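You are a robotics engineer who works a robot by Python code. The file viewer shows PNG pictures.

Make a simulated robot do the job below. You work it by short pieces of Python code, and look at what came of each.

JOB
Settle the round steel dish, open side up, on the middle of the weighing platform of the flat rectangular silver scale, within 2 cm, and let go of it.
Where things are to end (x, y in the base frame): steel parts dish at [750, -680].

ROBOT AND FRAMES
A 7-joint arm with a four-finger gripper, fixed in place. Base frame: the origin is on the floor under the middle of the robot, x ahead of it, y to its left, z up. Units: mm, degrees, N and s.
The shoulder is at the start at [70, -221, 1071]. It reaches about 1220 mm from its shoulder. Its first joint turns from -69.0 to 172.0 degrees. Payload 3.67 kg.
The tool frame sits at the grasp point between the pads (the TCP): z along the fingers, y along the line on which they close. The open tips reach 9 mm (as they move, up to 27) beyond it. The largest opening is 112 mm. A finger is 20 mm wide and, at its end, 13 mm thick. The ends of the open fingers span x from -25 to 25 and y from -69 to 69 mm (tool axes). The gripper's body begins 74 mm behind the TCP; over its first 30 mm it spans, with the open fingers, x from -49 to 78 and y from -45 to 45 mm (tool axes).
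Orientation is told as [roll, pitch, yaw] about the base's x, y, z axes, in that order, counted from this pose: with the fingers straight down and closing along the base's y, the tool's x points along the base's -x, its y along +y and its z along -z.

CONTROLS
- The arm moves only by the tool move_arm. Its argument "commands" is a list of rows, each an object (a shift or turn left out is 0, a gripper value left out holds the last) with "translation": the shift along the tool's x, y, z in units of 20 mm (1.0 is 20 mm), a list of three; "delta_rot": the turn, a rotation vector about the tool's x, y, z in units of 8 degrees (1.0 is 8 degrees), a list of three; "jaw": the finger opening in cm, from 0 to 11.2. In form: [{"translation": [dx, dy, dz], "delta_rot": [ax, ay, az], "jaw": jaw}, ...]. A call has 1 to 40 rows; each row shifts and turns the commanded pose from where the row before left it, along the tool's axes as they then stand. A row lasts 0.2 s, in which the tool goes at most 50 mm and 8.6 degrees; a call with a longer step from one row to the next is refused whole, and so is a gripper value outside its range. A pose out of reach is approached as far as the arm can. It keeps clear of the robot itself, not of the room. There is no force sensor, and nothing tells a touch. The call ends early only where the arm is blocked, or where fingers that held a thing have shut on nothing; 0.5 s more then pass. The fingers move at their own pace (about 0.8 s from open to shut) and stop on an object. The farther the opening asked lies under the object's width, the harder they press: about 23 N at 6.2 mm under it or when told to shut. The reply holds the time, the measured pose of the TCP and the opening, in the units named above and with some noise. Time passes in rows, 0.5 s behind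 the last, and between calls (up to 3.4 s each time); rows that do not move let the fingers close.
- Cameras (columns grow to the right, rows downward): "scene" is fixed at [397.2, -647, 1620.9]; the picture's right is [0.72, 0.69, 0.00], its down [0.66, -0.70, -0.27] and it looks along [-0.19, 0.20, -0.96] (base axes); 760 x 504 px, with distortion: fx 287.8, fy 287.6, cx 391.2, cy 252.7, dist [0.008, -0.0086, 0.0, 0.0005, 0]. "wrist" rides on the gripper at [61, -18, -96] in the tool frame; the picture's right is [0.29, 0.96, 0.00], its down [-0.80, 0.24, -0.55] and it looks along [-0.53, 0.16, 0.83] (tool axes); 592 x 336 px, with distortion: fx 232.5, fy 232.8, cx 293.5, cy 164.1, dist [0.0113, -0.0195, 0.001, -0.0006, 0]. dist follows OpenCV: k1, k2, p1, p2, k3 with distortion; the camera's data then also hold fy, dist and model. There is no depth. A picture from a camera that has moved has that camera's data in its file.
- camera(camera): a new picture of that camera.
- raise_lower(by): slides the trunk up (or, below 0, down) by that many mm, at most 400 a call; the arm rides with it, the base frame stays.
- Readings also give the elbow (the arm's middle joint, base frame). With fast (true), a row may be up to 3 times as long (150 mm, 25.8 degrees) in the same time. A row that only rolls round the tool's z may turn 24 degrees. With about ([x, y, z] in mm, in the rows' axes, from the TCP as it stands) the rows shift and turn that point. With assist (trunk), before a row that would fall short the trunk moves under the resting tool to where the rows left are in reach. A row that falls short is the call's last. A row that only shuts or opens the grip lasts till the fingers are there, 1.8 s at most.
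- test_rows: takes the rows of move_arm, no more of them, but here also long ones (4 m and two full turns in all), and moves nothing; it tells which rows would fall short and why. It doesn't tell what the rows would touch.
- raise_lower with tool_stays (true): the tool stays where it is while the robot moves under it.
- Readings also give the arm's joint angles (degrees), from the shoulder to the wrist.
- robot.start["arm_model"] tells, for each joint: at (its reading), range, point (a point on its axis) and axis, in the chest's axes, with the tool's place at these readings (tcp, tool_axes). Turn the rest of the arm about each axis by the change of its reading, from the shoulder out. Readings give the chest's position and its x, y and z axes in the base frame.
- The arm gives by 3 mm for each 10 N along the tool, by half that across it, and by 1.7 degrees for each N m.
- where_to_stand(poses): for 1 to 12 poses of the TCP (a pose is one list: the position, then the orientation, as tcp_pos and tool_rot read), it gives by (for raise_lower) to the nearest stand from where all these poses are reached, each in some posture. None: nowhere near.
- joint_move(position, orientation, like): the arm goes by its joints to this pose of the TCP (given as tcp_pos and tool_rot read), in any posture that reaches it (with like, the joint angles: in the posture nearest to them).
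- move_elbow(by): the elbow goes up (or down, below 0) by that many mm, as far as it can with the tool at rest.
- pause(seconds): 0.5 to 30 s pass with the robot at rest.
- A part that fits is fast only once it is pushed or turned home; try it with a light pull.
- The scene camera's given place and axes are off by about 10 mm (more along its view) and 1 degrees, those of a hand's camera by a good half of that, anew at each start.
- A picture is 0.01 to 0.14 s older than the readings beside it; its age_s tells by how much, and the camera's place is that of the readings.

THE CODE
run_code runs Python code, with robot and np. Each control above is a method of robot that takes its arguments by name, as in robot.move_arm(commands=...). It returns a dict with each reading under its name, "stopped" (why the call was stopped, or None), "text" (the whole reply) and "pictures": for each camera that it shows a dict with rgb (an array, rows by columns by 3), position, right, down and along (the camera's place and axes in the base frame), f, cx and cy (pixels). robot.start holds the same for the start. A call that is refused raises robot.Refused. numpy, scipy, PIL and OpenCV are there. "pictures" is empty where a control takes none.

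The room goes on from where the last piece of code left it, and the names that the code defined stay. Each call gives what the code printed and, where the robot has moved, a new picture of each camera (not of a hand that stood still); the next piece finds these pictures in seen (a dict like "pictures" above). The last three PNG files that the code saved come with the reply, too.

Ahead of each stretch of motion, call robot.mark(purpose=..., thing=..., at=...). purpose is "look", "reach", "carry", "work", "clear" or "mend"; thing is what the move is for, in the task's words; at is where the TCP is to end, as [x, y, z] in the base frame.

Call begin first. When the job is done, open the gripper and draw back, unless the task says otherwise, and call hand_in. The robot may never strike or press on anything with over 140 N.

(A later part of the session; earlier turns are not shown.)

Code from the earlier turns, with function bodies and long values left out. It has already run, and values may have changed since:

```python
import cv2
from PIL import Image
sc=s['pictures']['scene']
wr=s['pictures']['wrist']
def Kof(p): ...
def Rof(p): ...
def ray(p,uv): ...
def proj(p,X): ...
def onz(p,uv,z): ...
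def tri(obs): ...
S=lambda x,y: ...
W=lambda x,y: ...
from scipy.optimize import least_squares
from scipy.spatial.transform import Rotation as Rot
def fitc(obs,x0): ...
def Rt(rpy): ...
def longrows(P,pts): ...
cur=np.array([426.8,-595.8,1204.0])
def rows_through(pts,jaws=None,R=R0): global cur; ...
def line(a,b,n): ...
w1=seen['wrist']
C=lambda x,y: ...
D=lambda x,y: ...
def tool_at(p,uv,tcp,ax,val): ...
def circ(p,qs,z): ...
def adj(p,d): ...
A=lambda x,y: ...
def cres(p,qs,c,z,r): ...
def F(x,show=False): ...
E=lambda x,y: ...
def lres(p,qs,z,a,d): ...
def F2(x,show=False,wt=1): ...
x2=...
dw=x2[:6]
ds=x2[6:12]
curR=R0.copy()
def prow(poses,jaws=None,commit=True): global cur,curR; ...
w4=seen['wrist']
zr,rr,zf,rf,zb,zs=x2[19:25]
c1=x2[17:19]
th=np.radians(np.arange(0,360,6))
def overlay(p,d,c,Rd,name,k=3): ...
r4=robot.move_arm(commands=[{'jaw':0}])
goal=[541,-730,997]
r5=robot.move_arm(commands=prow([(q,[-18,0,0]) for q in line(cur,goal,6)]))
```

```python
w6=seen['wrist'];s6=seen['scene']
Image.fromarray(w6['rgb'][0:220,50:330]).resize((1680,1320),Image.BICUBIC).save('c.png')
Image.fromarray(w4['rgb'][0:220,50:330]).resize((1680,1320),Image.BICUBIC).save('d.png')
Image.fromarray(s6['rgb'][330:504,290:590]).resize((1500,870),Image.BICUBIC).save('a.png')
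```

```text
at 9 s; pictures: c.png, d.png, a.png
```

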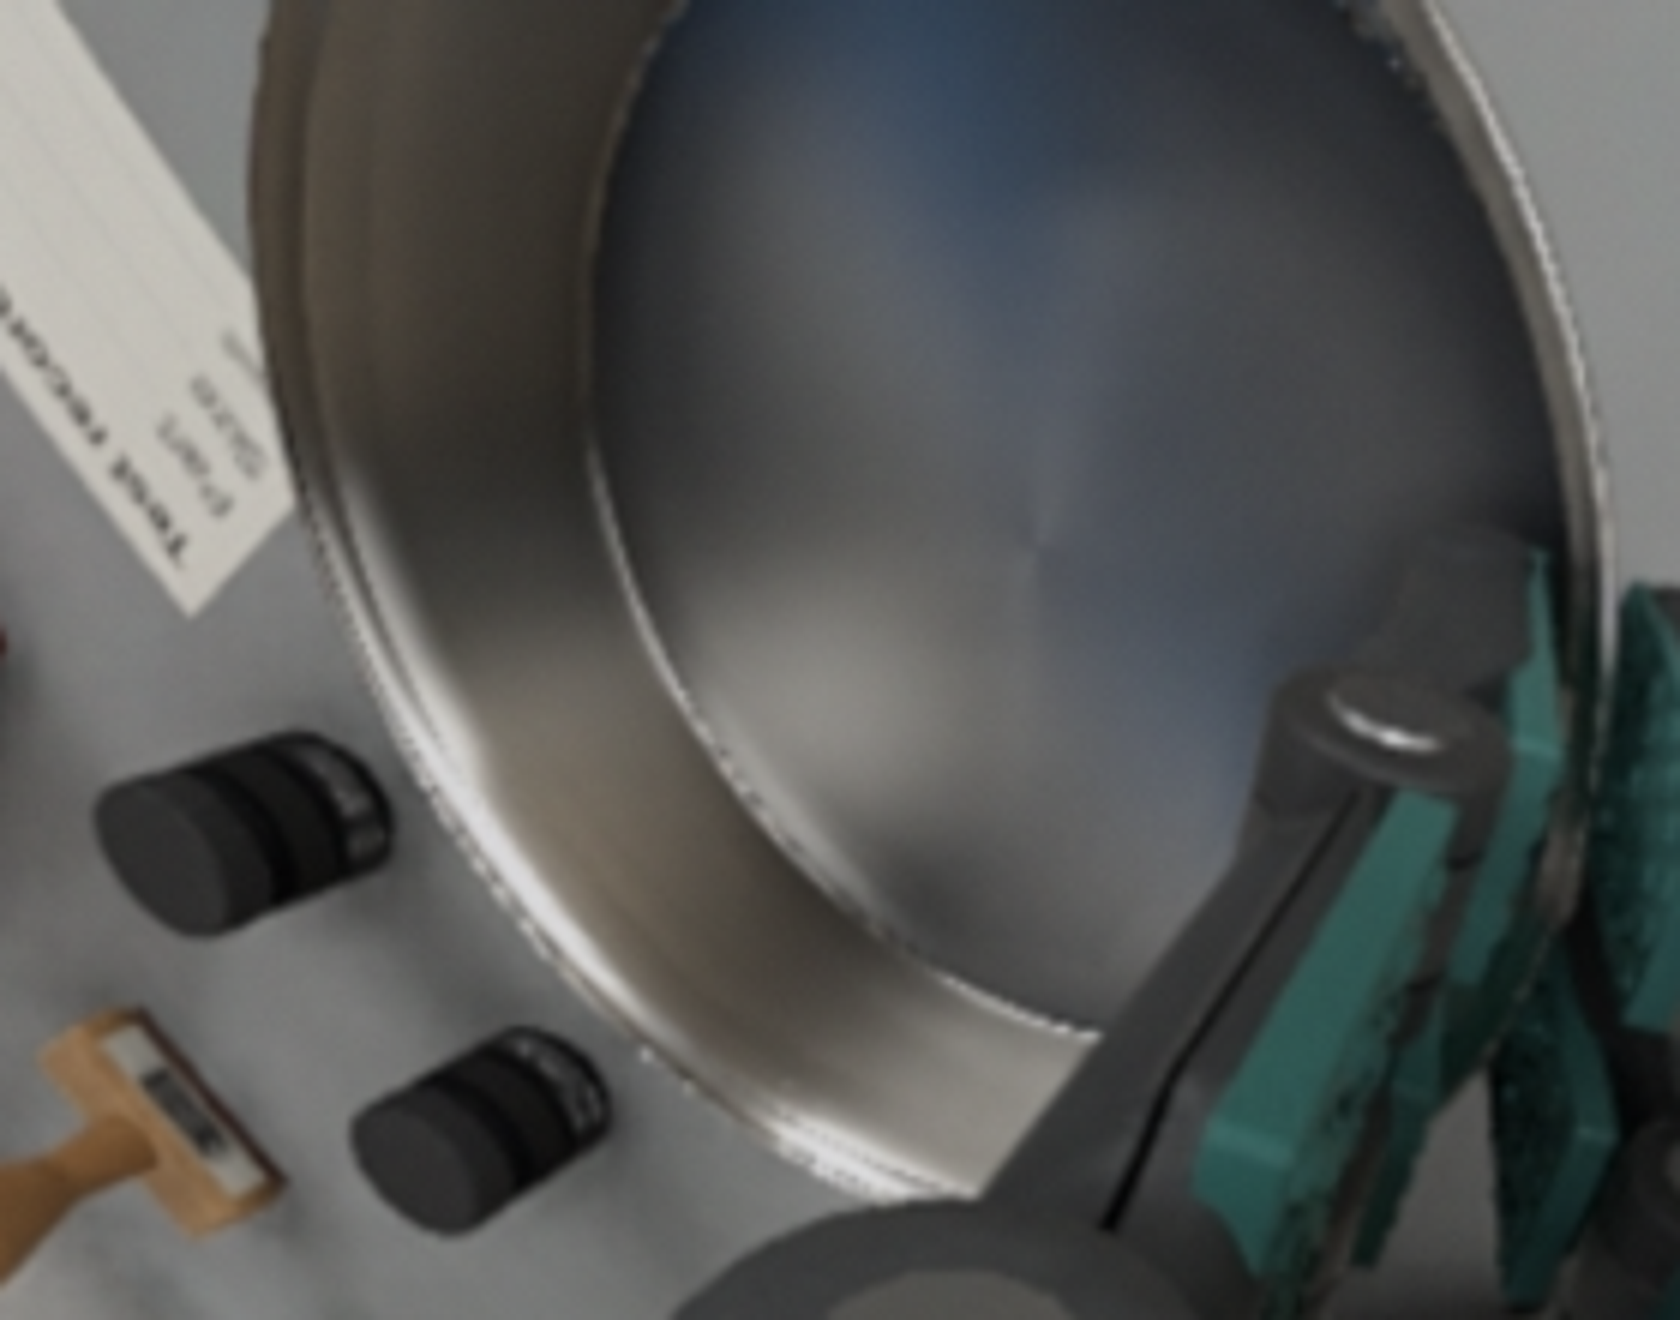

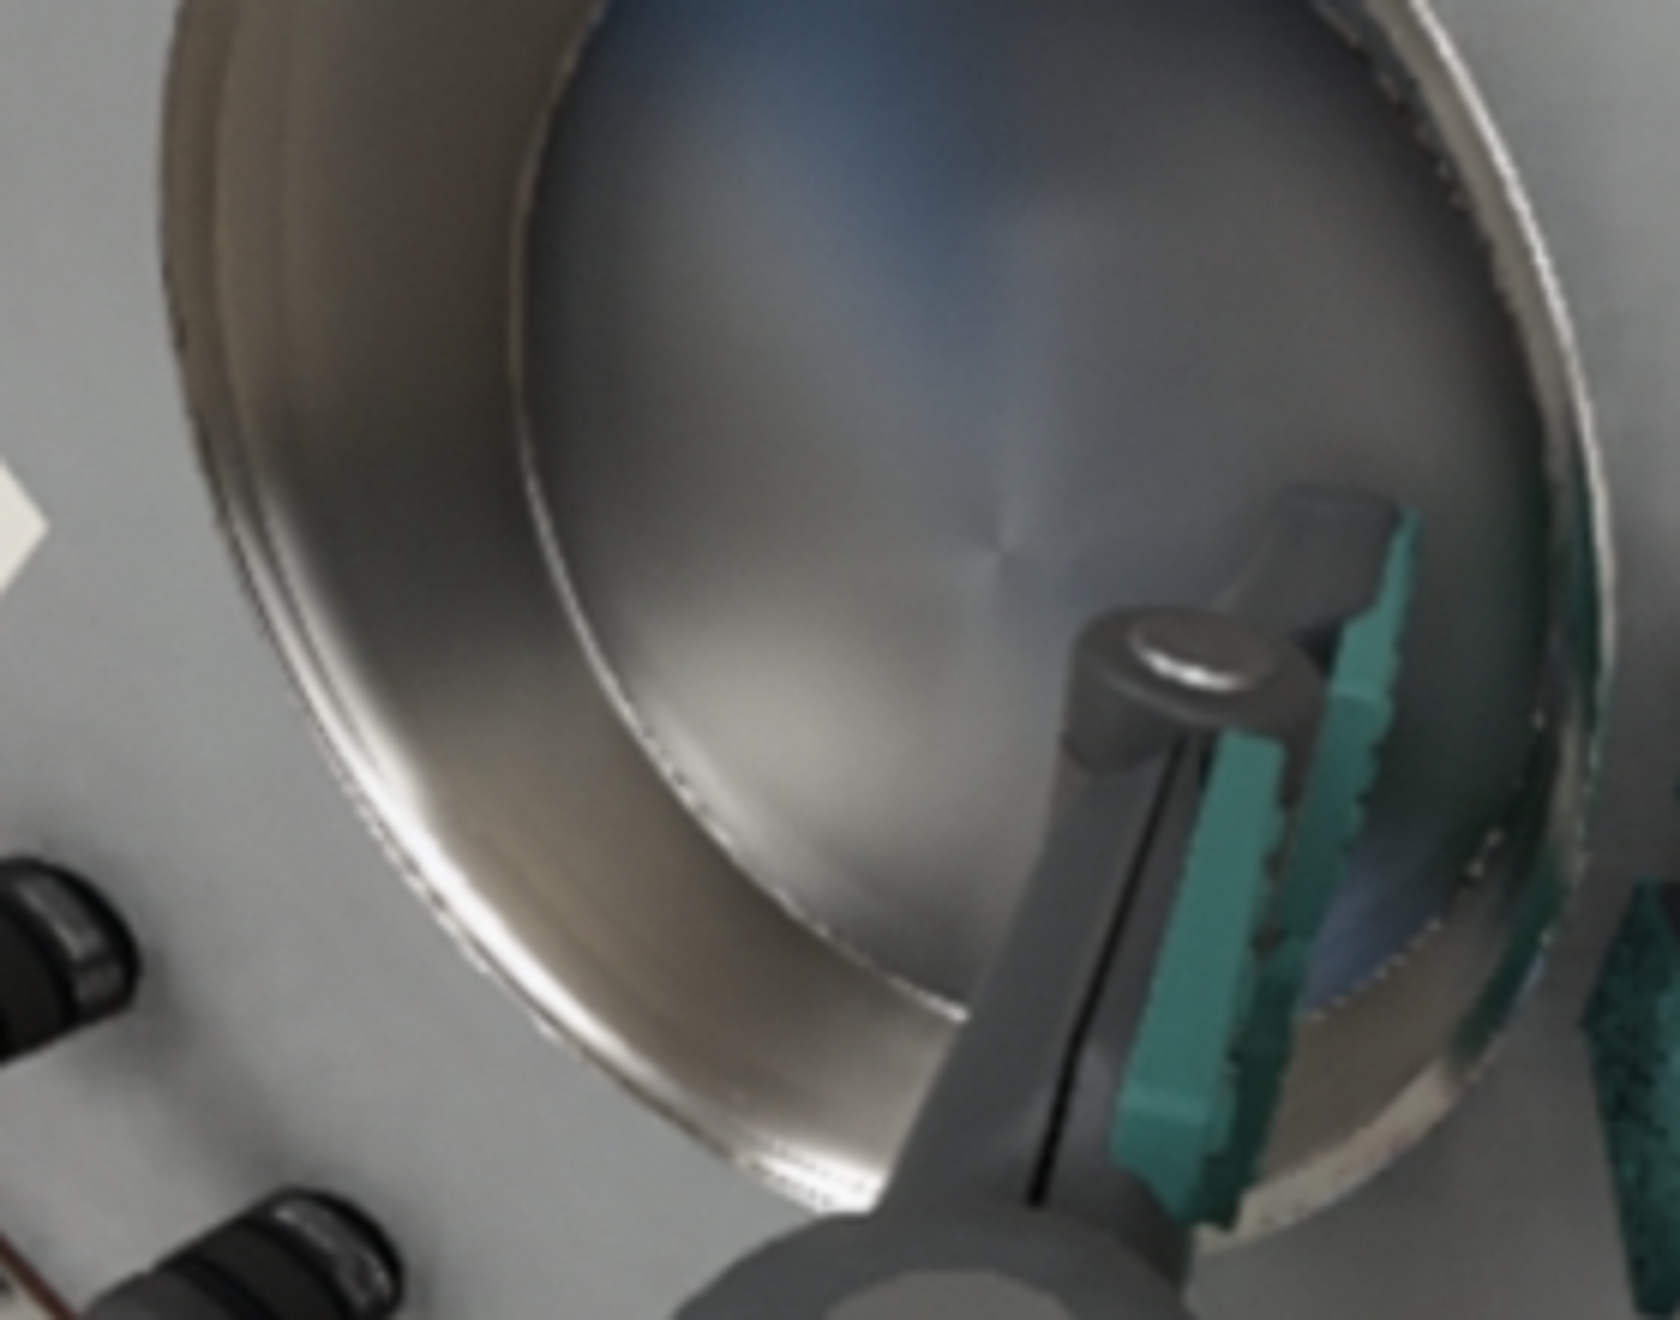

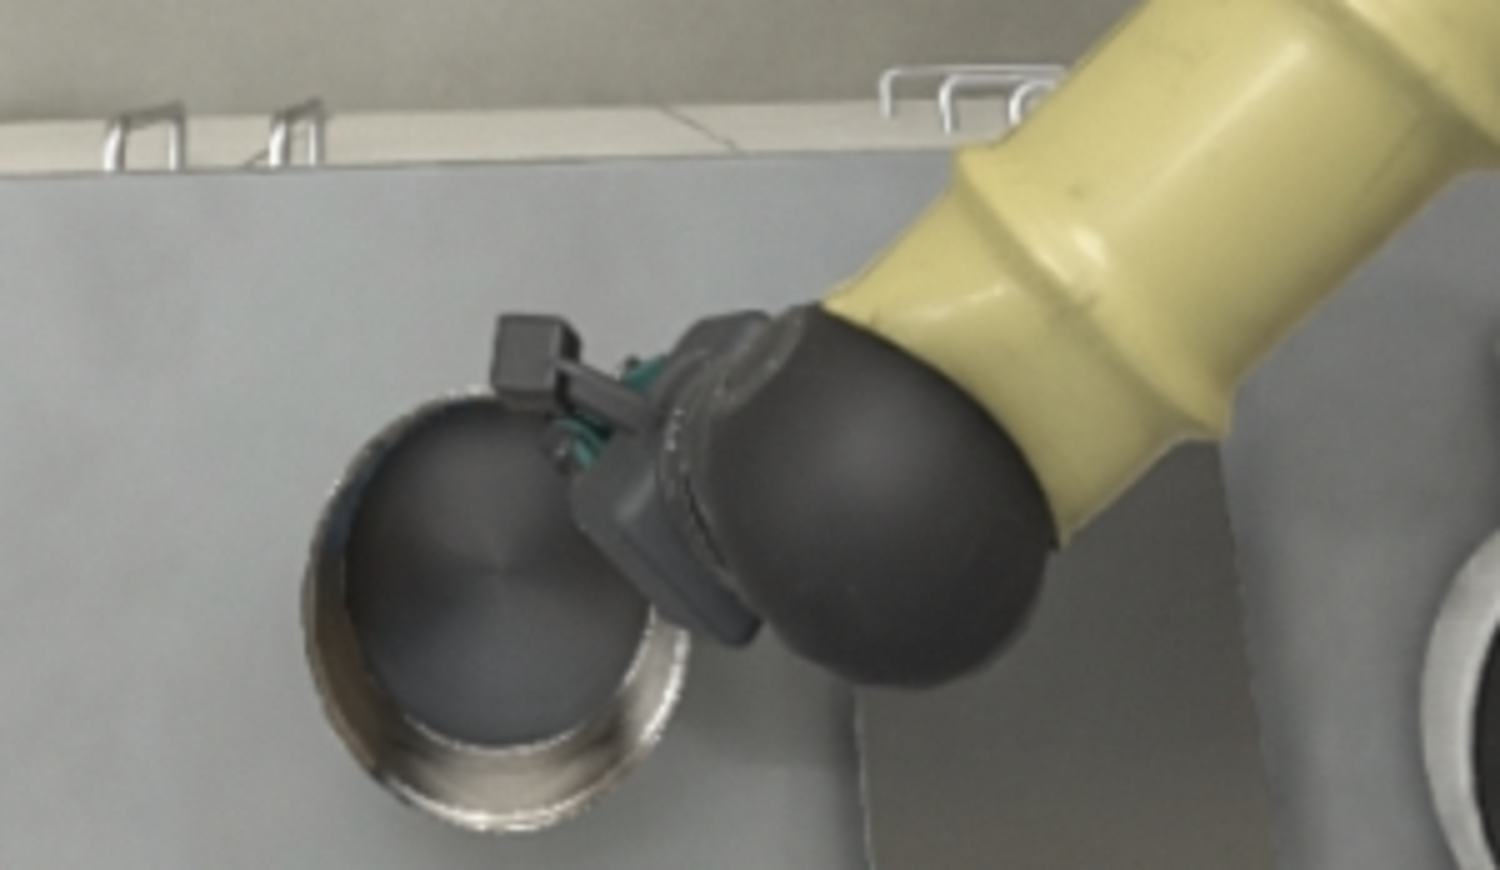

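```python
rim6=[E(*q) for q in [(268,10),(254,100),(247,200),(256,330),(292,500),(335,620),(390,740),(450,840),(540,950),(640,1055),(780,1152),(880,1198),(1440,10),(1495,105),(1545,230),(1585,365),(1608,480),(1616,600),(1608,710)]]
fl6=[E(*q) for q in [(672,10),(625,95),(595,200),(585,320),(595,470),(630,590),(690,710),(755,805),(870,925),(960,987),(1080,1033)]]
rim4=[E(*q) for q in [(176,10),(162,100),(158,200),(172,340),(215,520),(270,660),(345,790),(415,890),(485,972),(545,1030),(735,1168),(820,1208),(1430,10),(1490,115),(1545,245),(1585,380),(1608,500),(1615,610),(1604,750),(1580,880),(1480,1075),(1330,1200)]]
fl4=[E(*q) for q in [(595,10),(555,95),(522,210),(513,340),(530,490),(575,620),(640,730),(690,800),(815,925),(950,1010),(1390,968),(1480,865),(1540,715)]]
def dishfit(p,rim,fl,cpx,c0):
    q=adj(p,dw)
    def f(x):
        Rd=Rot.from_euler('xy',x[3:5],degrees=True).as_matrix();l=dict(q);l['position']=Rd.T@(q['position']-x[:3])
        for k in('right','down','along'):l[k]=Rd.T@q[k]
        o=[cres(l,rim,np.zeros(2),0,rr),cres(l,fl,np.zeros(2),zf-zr,rf)]
        if cpx is not None:o.append(proj(l,[0,0,zf-zr])[0]-cpx)
        return np.concatenate(o)
    r=least_squares(f,[*c0,0,0]);return r.x.round(1),np.sqrt(np.mean(r.fun**2)).round(2)
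f4=dishfit(w4,rim4,fl4,E(1000,555),[536,-804,940]);f6=dishfit(w6,rim6,fl6,E(1040,548),[541,-800,990])
print(f4,f6)
def tcp_of(p,rpy): return p['position']-Rt(rpy)@np.array([60.6,-18.4,-96.4])
print(tcp_of(w4,[-18,0,0]),tcp_of(w6,[-18,0,0]))
print('paper',tri([(adj(w4,dw),W(175,263)),(adj(w1,dw),W(284,377)),(adj(wr,dw),D(374,553))]),tri([(adj(w4,dw),W(104,362)),(adj(w6,dw),E(190,620)),(adj(w1,dw),W(159,477)),(adj(wr,dw),D(237,684))]))
a_s=adj(sc,ds)
print([onz(a_s,S(*q),zs).round() for q in [(833,400),(1212,400),(868,860),(1277,860),(1020,345),(902,410)]])
```

```text
(array([ 536.8, -805.8,  940.8,   -0.4,    0. ]), np.float64(0.39)) (array([ 541.8, -802.4,  990.5,    2.9,   -0.1]), np.float64(0.5))
[ 537.7        -733.48979836  942.93223913] [ 542.9        -730.18979836  997.33223913]
paper (array([ 594.8, -972.2,  900.7]), [array([ 0.3, -0.2]), array([0.5, 0.3]), array([-0.4, -0. ])]) (array([  651.3, -1025. ,   899.4]), [array([0.7, 0.7]), array([-0.2, -0.7]), array([-0.1,  0.5]), array([-0.1, -0.2])])
[array([ 613., -661.,  917.]), array([ 734., -546.,  917.]), array([ 733., -783.,  917.]), array([ 856., -667.,  917.]), array([ 659., -587.,  917.]), array([ 637., -643.,  917.])]
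at 9 s; pictures: none, as the robot has not moved
```

```python
goal=[750.5,-607.5,980]
a=cur.copy();n=12;poses=[]
for i in range(1,n+1):
    t=i/n;u=t*t*(3-2*t);q=a+(np.array(goal)-a)*u;q[2]=a[2]+(goal[2]-a[2])*t**3+6*np.sin(np.pi*t)
    poses.append((q,[-18-3.1*min(1,2*t),0,0]))
robot.mark(purpose='carry',thing='round steel dish',at=goal)
r6=robot.move_arm(commands=prow(poses));print(r6['text'])
```

```text
time: 11.8
tcp_pos: [750.0, -607.3, 979.5]
tool_rot: [-20.9, -0.2, -0.2]
gripper_width: 7.8
joint angles: [109.7, -18.2, -76.6, 90.9, -116.6, 63.5, 113.1]
elbow: [549.2, -94.2, 1234.9]
joints allow a turn about the tool's z of: [60.0, -310.0]
trunk travel left (down, up): [-519.0, 321.0]
chest position: [1.7, -0.4, 1071.6]
chest axes: [[1.0, 0.0, -0.0004], [0.0, 1.0, 0.0004], [0.0004, -0.0004, 1.0]]
at 12 s; pictures: scene, wrist
```

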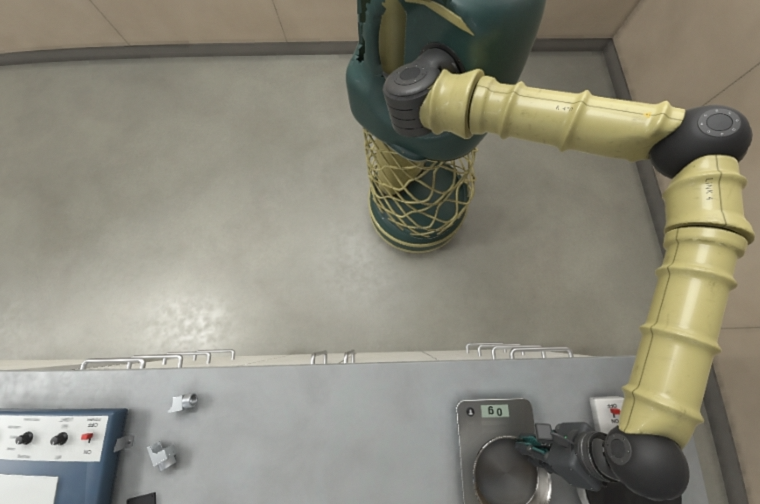

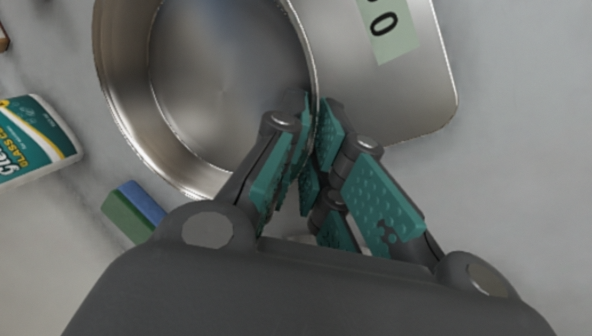

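```python
w7=seen['wrist'];s7=seen['scene']
f7=dishfit(w7,rim6,fl6,E(1040,548),[750,-680,977]);print(f7)
overlay(w7,dw,f7[0][:3],Rot.from_euler('xy',f7[0][3:],degrees=True).as_matrix(),'b.png')
Image.fromarray(wr['rgb'][130:230,180:300]).resize((1440,1200),Image.BICUBIC).save('d.png')
Image.fromarray(s7['rgb'][380:504,430:630]).resize((1400,868),Image.BICUBIC).save('a.png')
```

```text
(array([ 750.1, -681. ,  977. ,    0. ,   -0.4]), np.float64(0.5))
at 12 s; pictures: b.png, d.png, a.png
```

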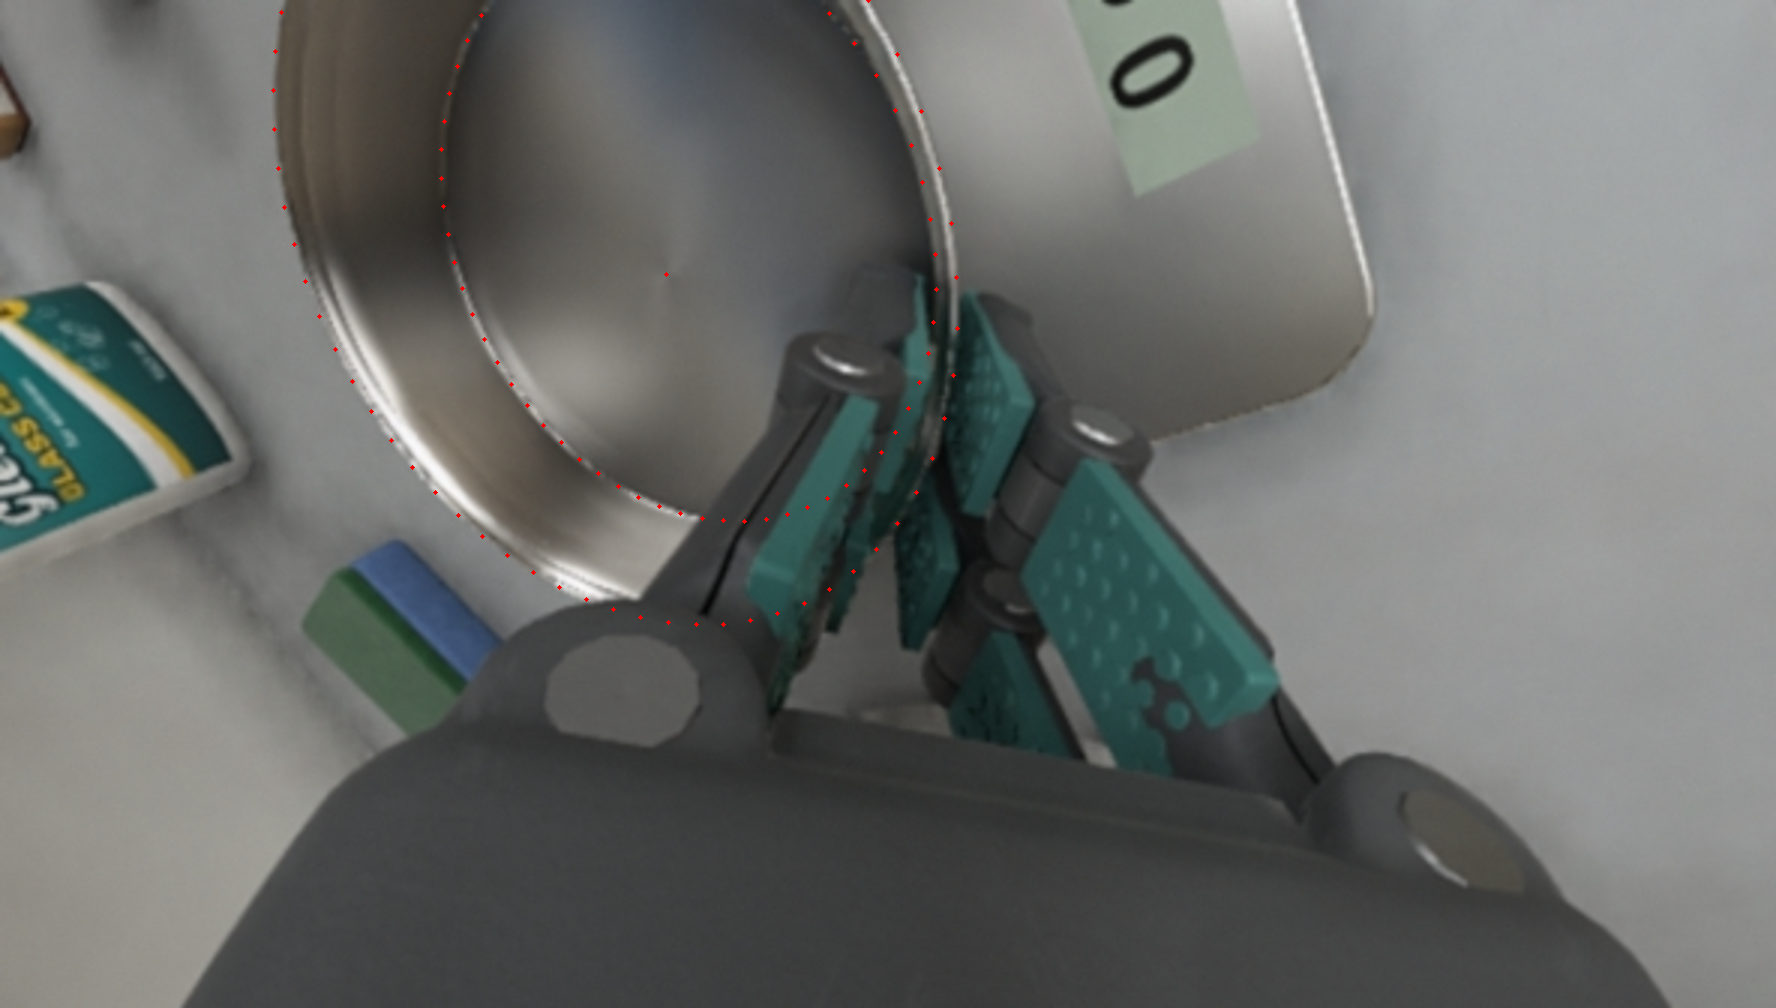

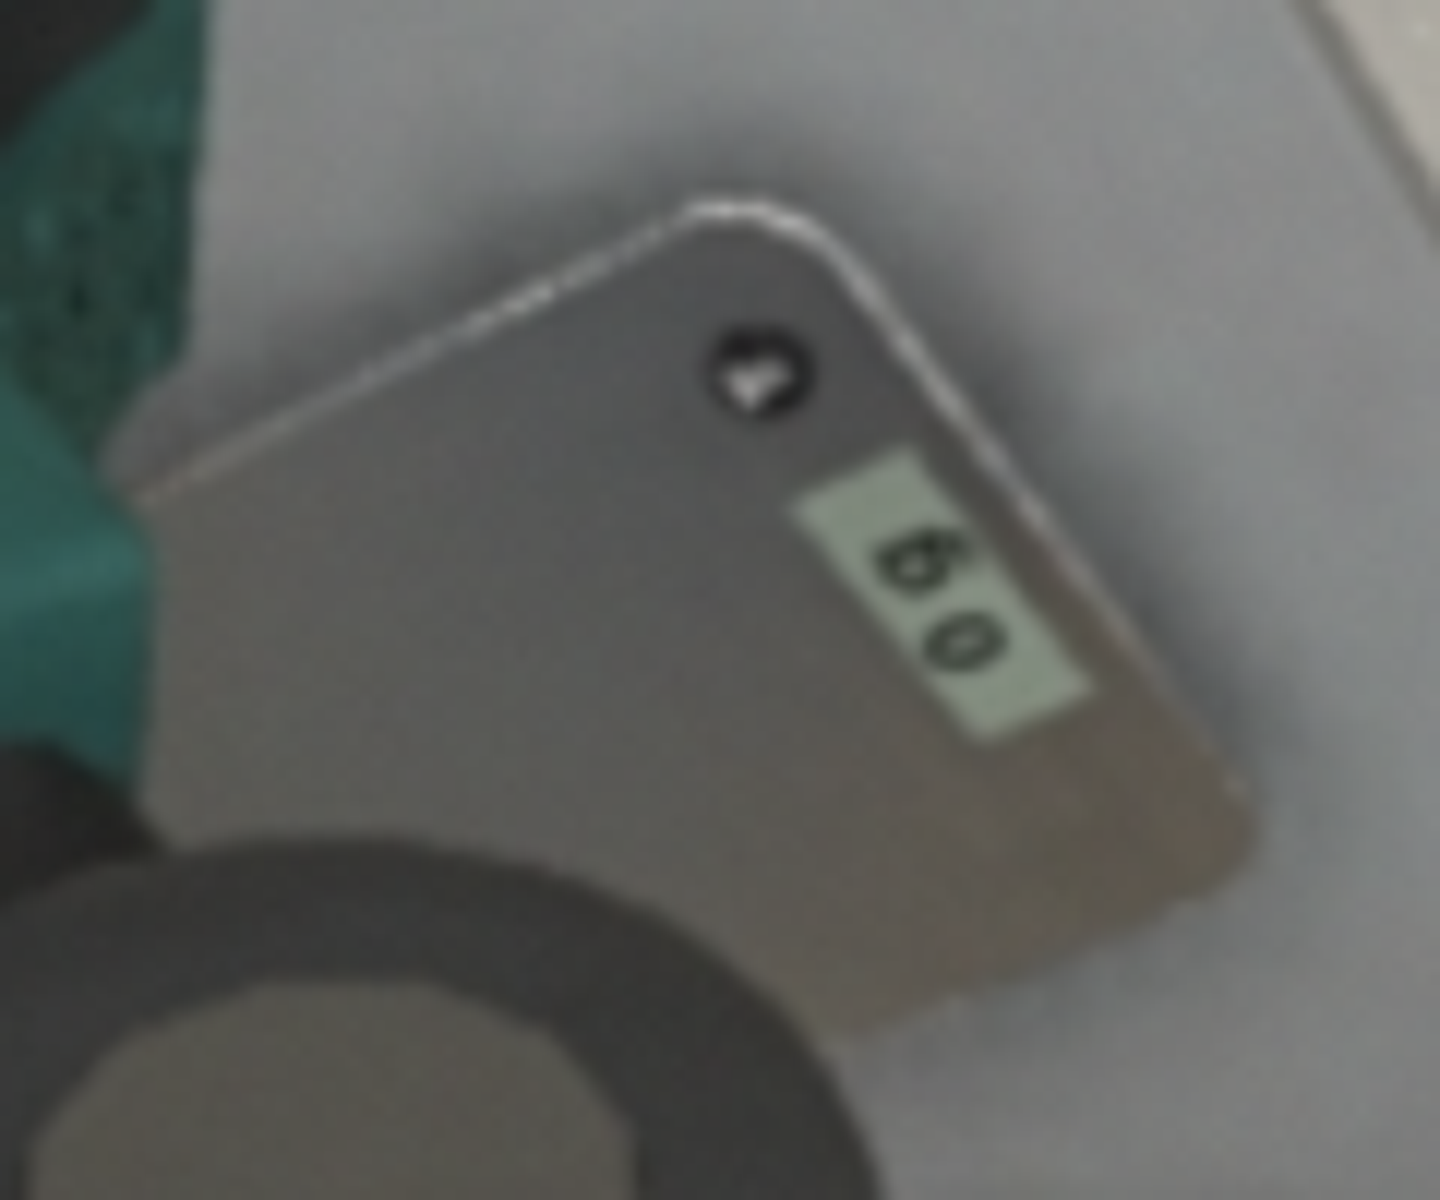

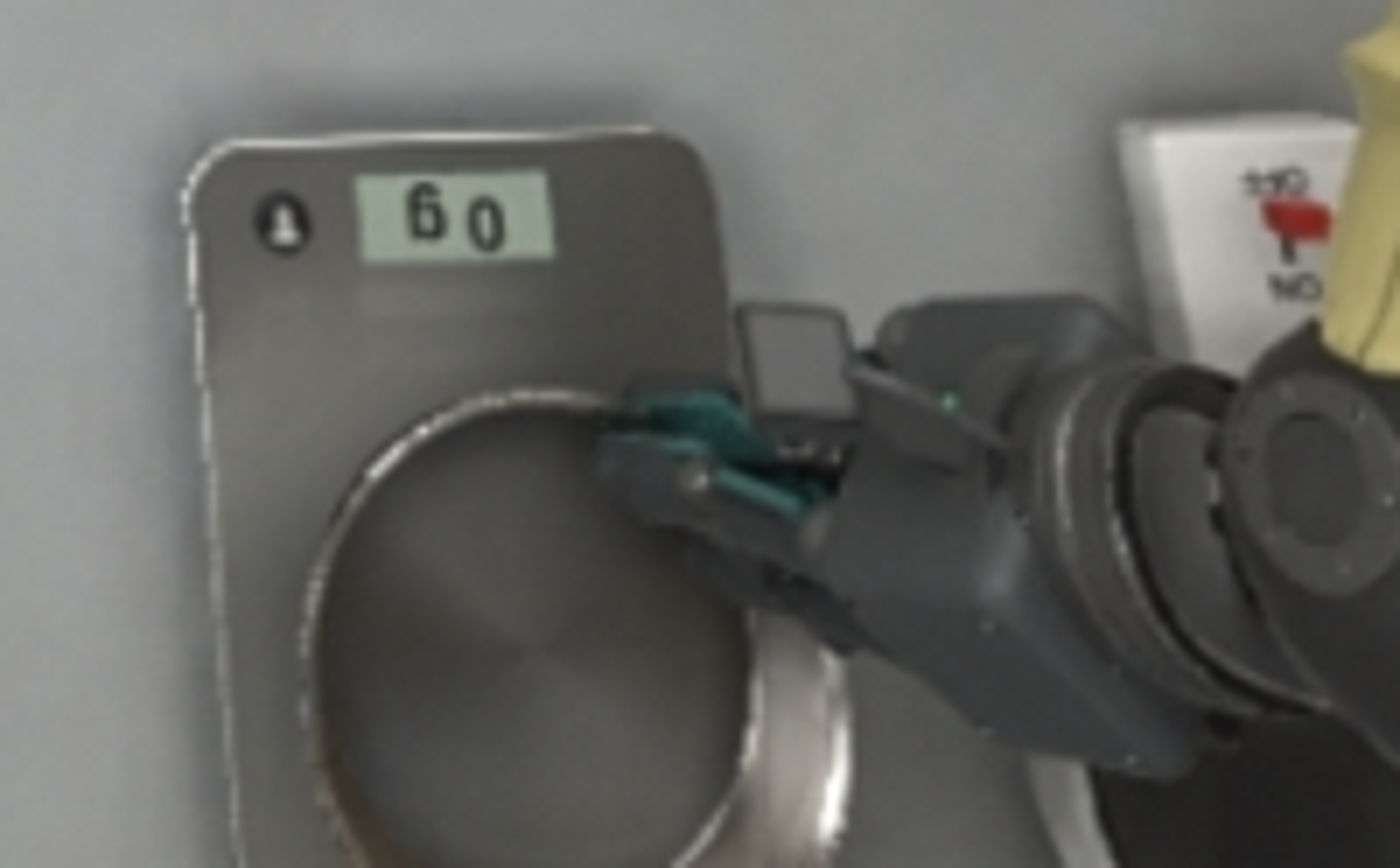

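```python
G=lambda x,y:(180+(x+.5)/12-.5,130+(y+.5)/12-.5)
H=lambda x,y:(430+(x+.5)/7-.5,380+(y+.5)/7-.5)
a7,a0=adj(w7,dw),adj(wr,dw)
for u,v,w in [((1152,72),(964,645),(487,224)),((1261,139),(1097,690),(548,169)),((1136,197),(983,748),(556,257))]:
    print(tri([(a7,W(*u)),(a0,G(*v))]),tri([(a7,W(*u)),(a_s,H(*w))]))
print([onz(a7,W(*q),917).round() for q in [(1297,5),(1368,260),(1290,402),(1160,442)]])
```

```text
(array([ 683.8, -599. ,  918.2]), [array([0.7, 0.1]), array([-0.2,  0. ])]) (array([ 683.8, -599.2,  917.5]), [array([0.3, 0. ]), array([-0. ,  0.1])])
(array([ 688.3, -574.1,  916.8]), [array([1.2, 0.4]), array([-0.3, -0.1])]) (array([ 688.3, -574. ,  916.8]), [array([1.3, 0.5]), array([-0.2,  0.3])])
(array([ 705.1, -591.3,  919.5]), [array([1.3, 0.3]), array([-0.4, -0. ])]) (array([ 705.3, -591.8,  917.3]), [array([0.4, 0.1]), array([-0. ,  0.1])])
[array([ 667., -580.,  917.]), array([ 701., -545.,  917.]), array([ 733., -542.,  917.]), array([ 753., -562.,  917.])]
at 12 s; pictures: none, as the robot has not moved
```

```python
goal=[750.5,-607,959.7]
robot.mark(purpose='carry',thing='round steel dish',at=goal)
a=cur.copy()
r7=robot.move_arm(commands=prow([(a+(np.array(goal)-a)*u,[-21.1,0,0]) for u in (.18,.48,.74,.9,1)]));print(r7['text'])
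```

```text
time: 13.0
tcp_pos: [750.8, -605.4, 960.1]
tool_rot: [-21.2, 0.0, -0.2]
gripper_width: 7.8
joint angles: [108.5, -18.4, -76.0, 91.4, -115.8, 62.2, 113.1]
elbow: [551.1, -87.6, 1224.0]
joints allow a turn about the tool's z of: [60.0, -310.0]
trunk travel left (down, up): [-519.0, 321.0]
chest position: [1.6, -0.2, 1071.6]
chest axes: [[1.0, 0.0001, -0.0003], [-0.0001, 1.0, 0.0002], [0.0003, -0.0002, 1.0]]
at 13 s; pictures: scene, wrist
```

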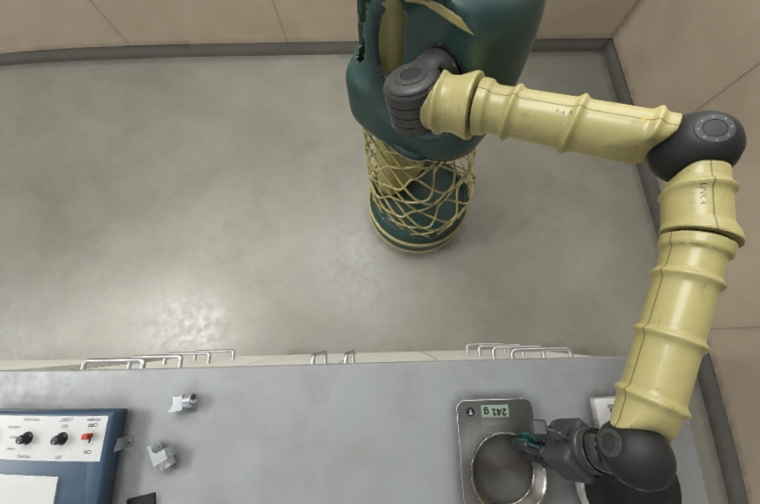

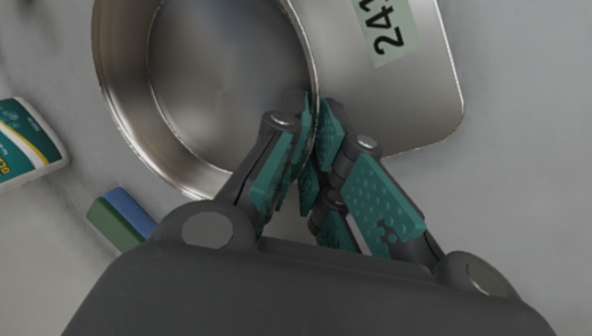

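```python
a=cur.copy();back=-curR[:,2]
ds_=[4,16,36,62,90,112,122]
goal=a+back*ds_[-1]
robot.mark(purpose='clear',thing='round steel dish',at=[float(v) for v in goal])
rows=[{'jaw':3.0}]+prow([(a+back*d,[-21.1,0,0]) for d in ds_],[3,3,3,3,3,11.2,11.2])
r8=robot.move_arm(commands=rows);print(r8['text'])
```

```text
time: 16.3
tcp_pos: [750.2, -565.5, 1072.9]
tool_rot: [-21.4, -0.1, -0.1]
gripper_width: 111.7
joint angles: [127.0, -18.0, -62.0, 90.2, -138.1, 59.7, 125.2]
elbow: [482.8, -92.5, 1358.9]
joints allow a turn about the tool's z of: [20.0, -310.0]
trunk travel left (down, up): [-519.0, 321.0]
chest position: [-0.5, -0.2, 1070.1]
chest axes: [[1.0, -0.0001, -0.0002], [0.0001, 1.0, 0.0004], [0.0002, -0.0004, 1.0]]
at 16 s; pictures: scene, wrist
```

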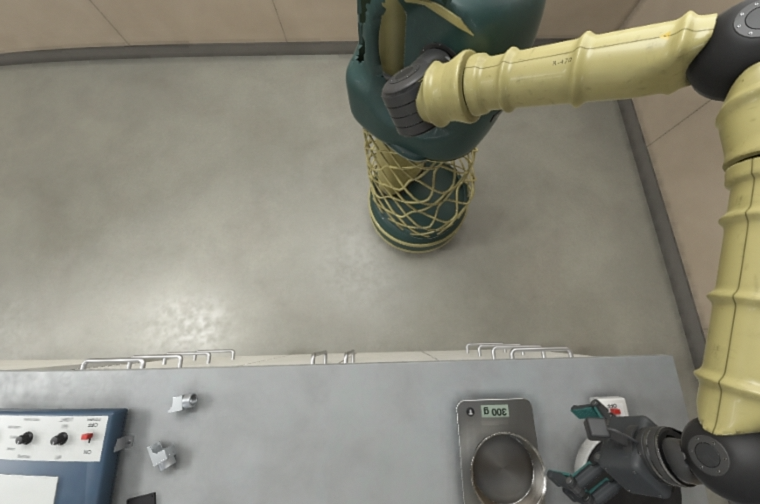

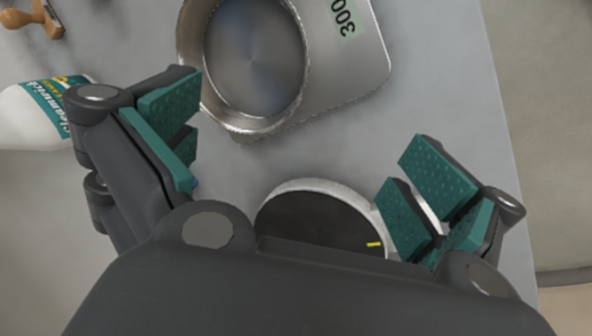

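```python
w8=seen['wrist'];s8=seen['scene']
overlay(w8,dw,np.array([750,-680,957.6]),np.eye(3),'b.png')
im=overlay(s8,ds,np.array([750,-680,957.6]),np.eye(3),'a.png',6);Image.fromarray(im[380*6:,430*6:680*6]).save('a.png')
a8=adj(w8,dw)
print(onz(a8,(252,61),928).round(1))
u=np.array([1,-1,0])/2**.5;v=np.array([1,1,0])/2**.5
for q in [(375,20),(231,137),(330,110)]:
    X=onz(a8,q,917)-[750,-680,917];print(q,(X@u).round(),(X@v).round())
```

```text
[ 751.1 -678.3  928. ]
(375, 20) -129.0 27.0
(231, 137) 89.0 68.0
(330, 110) -57.0 88.0
at 16 s; pictures: b.png, a.png
```

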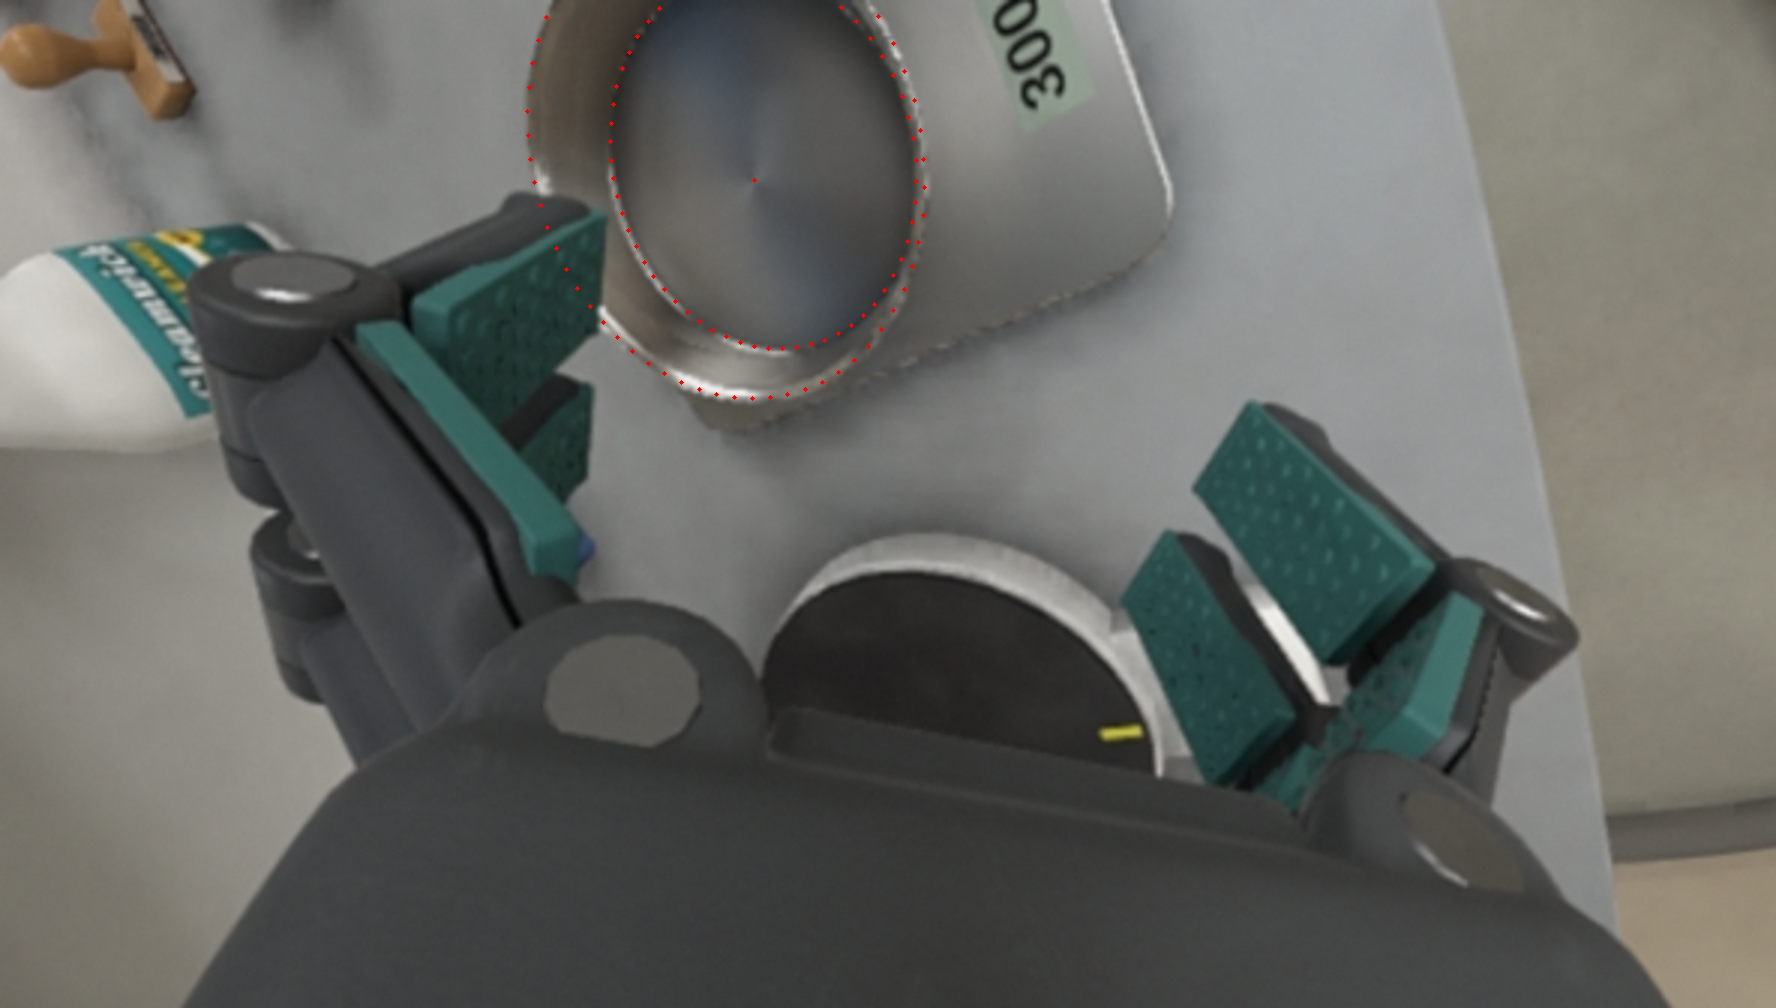

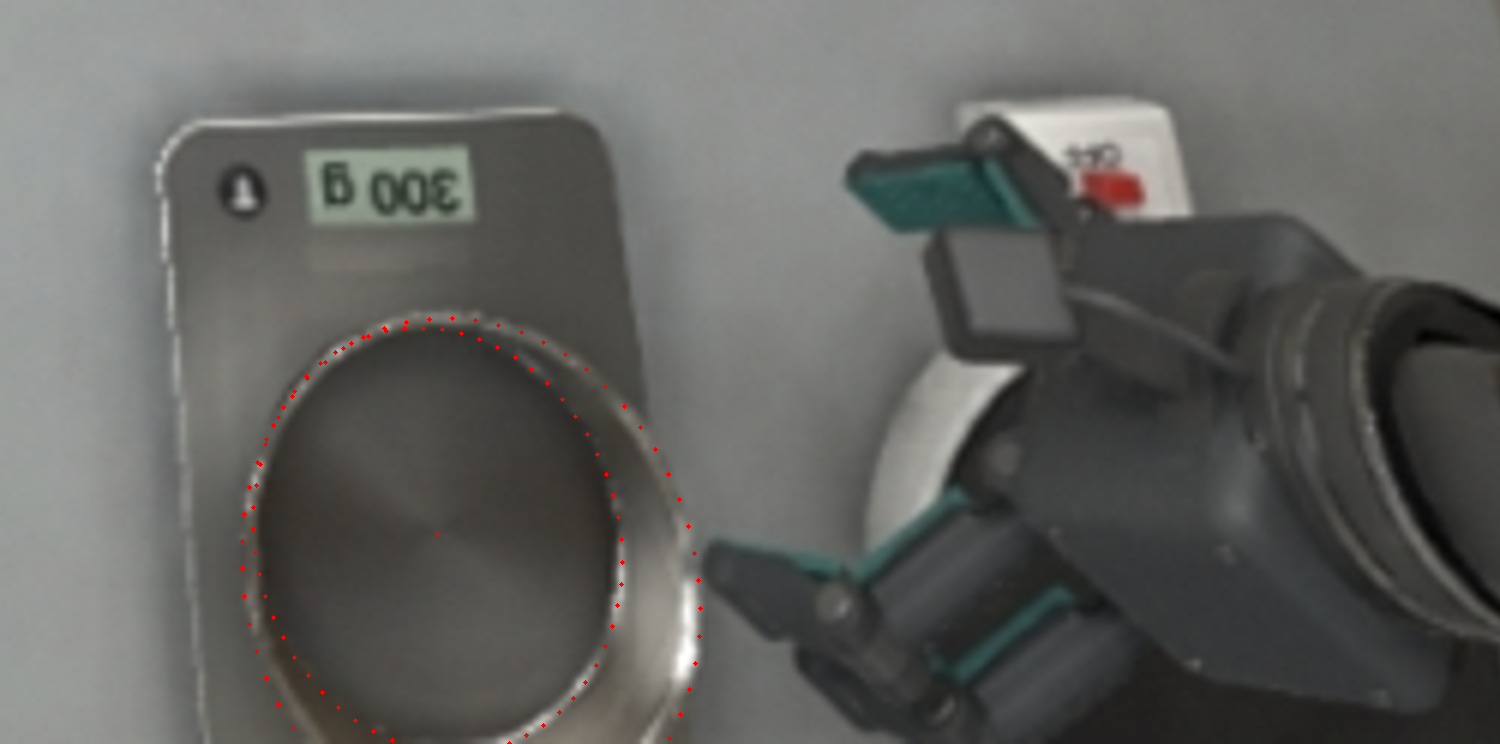

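Request:
hand_in()

```text
Handed in.
```

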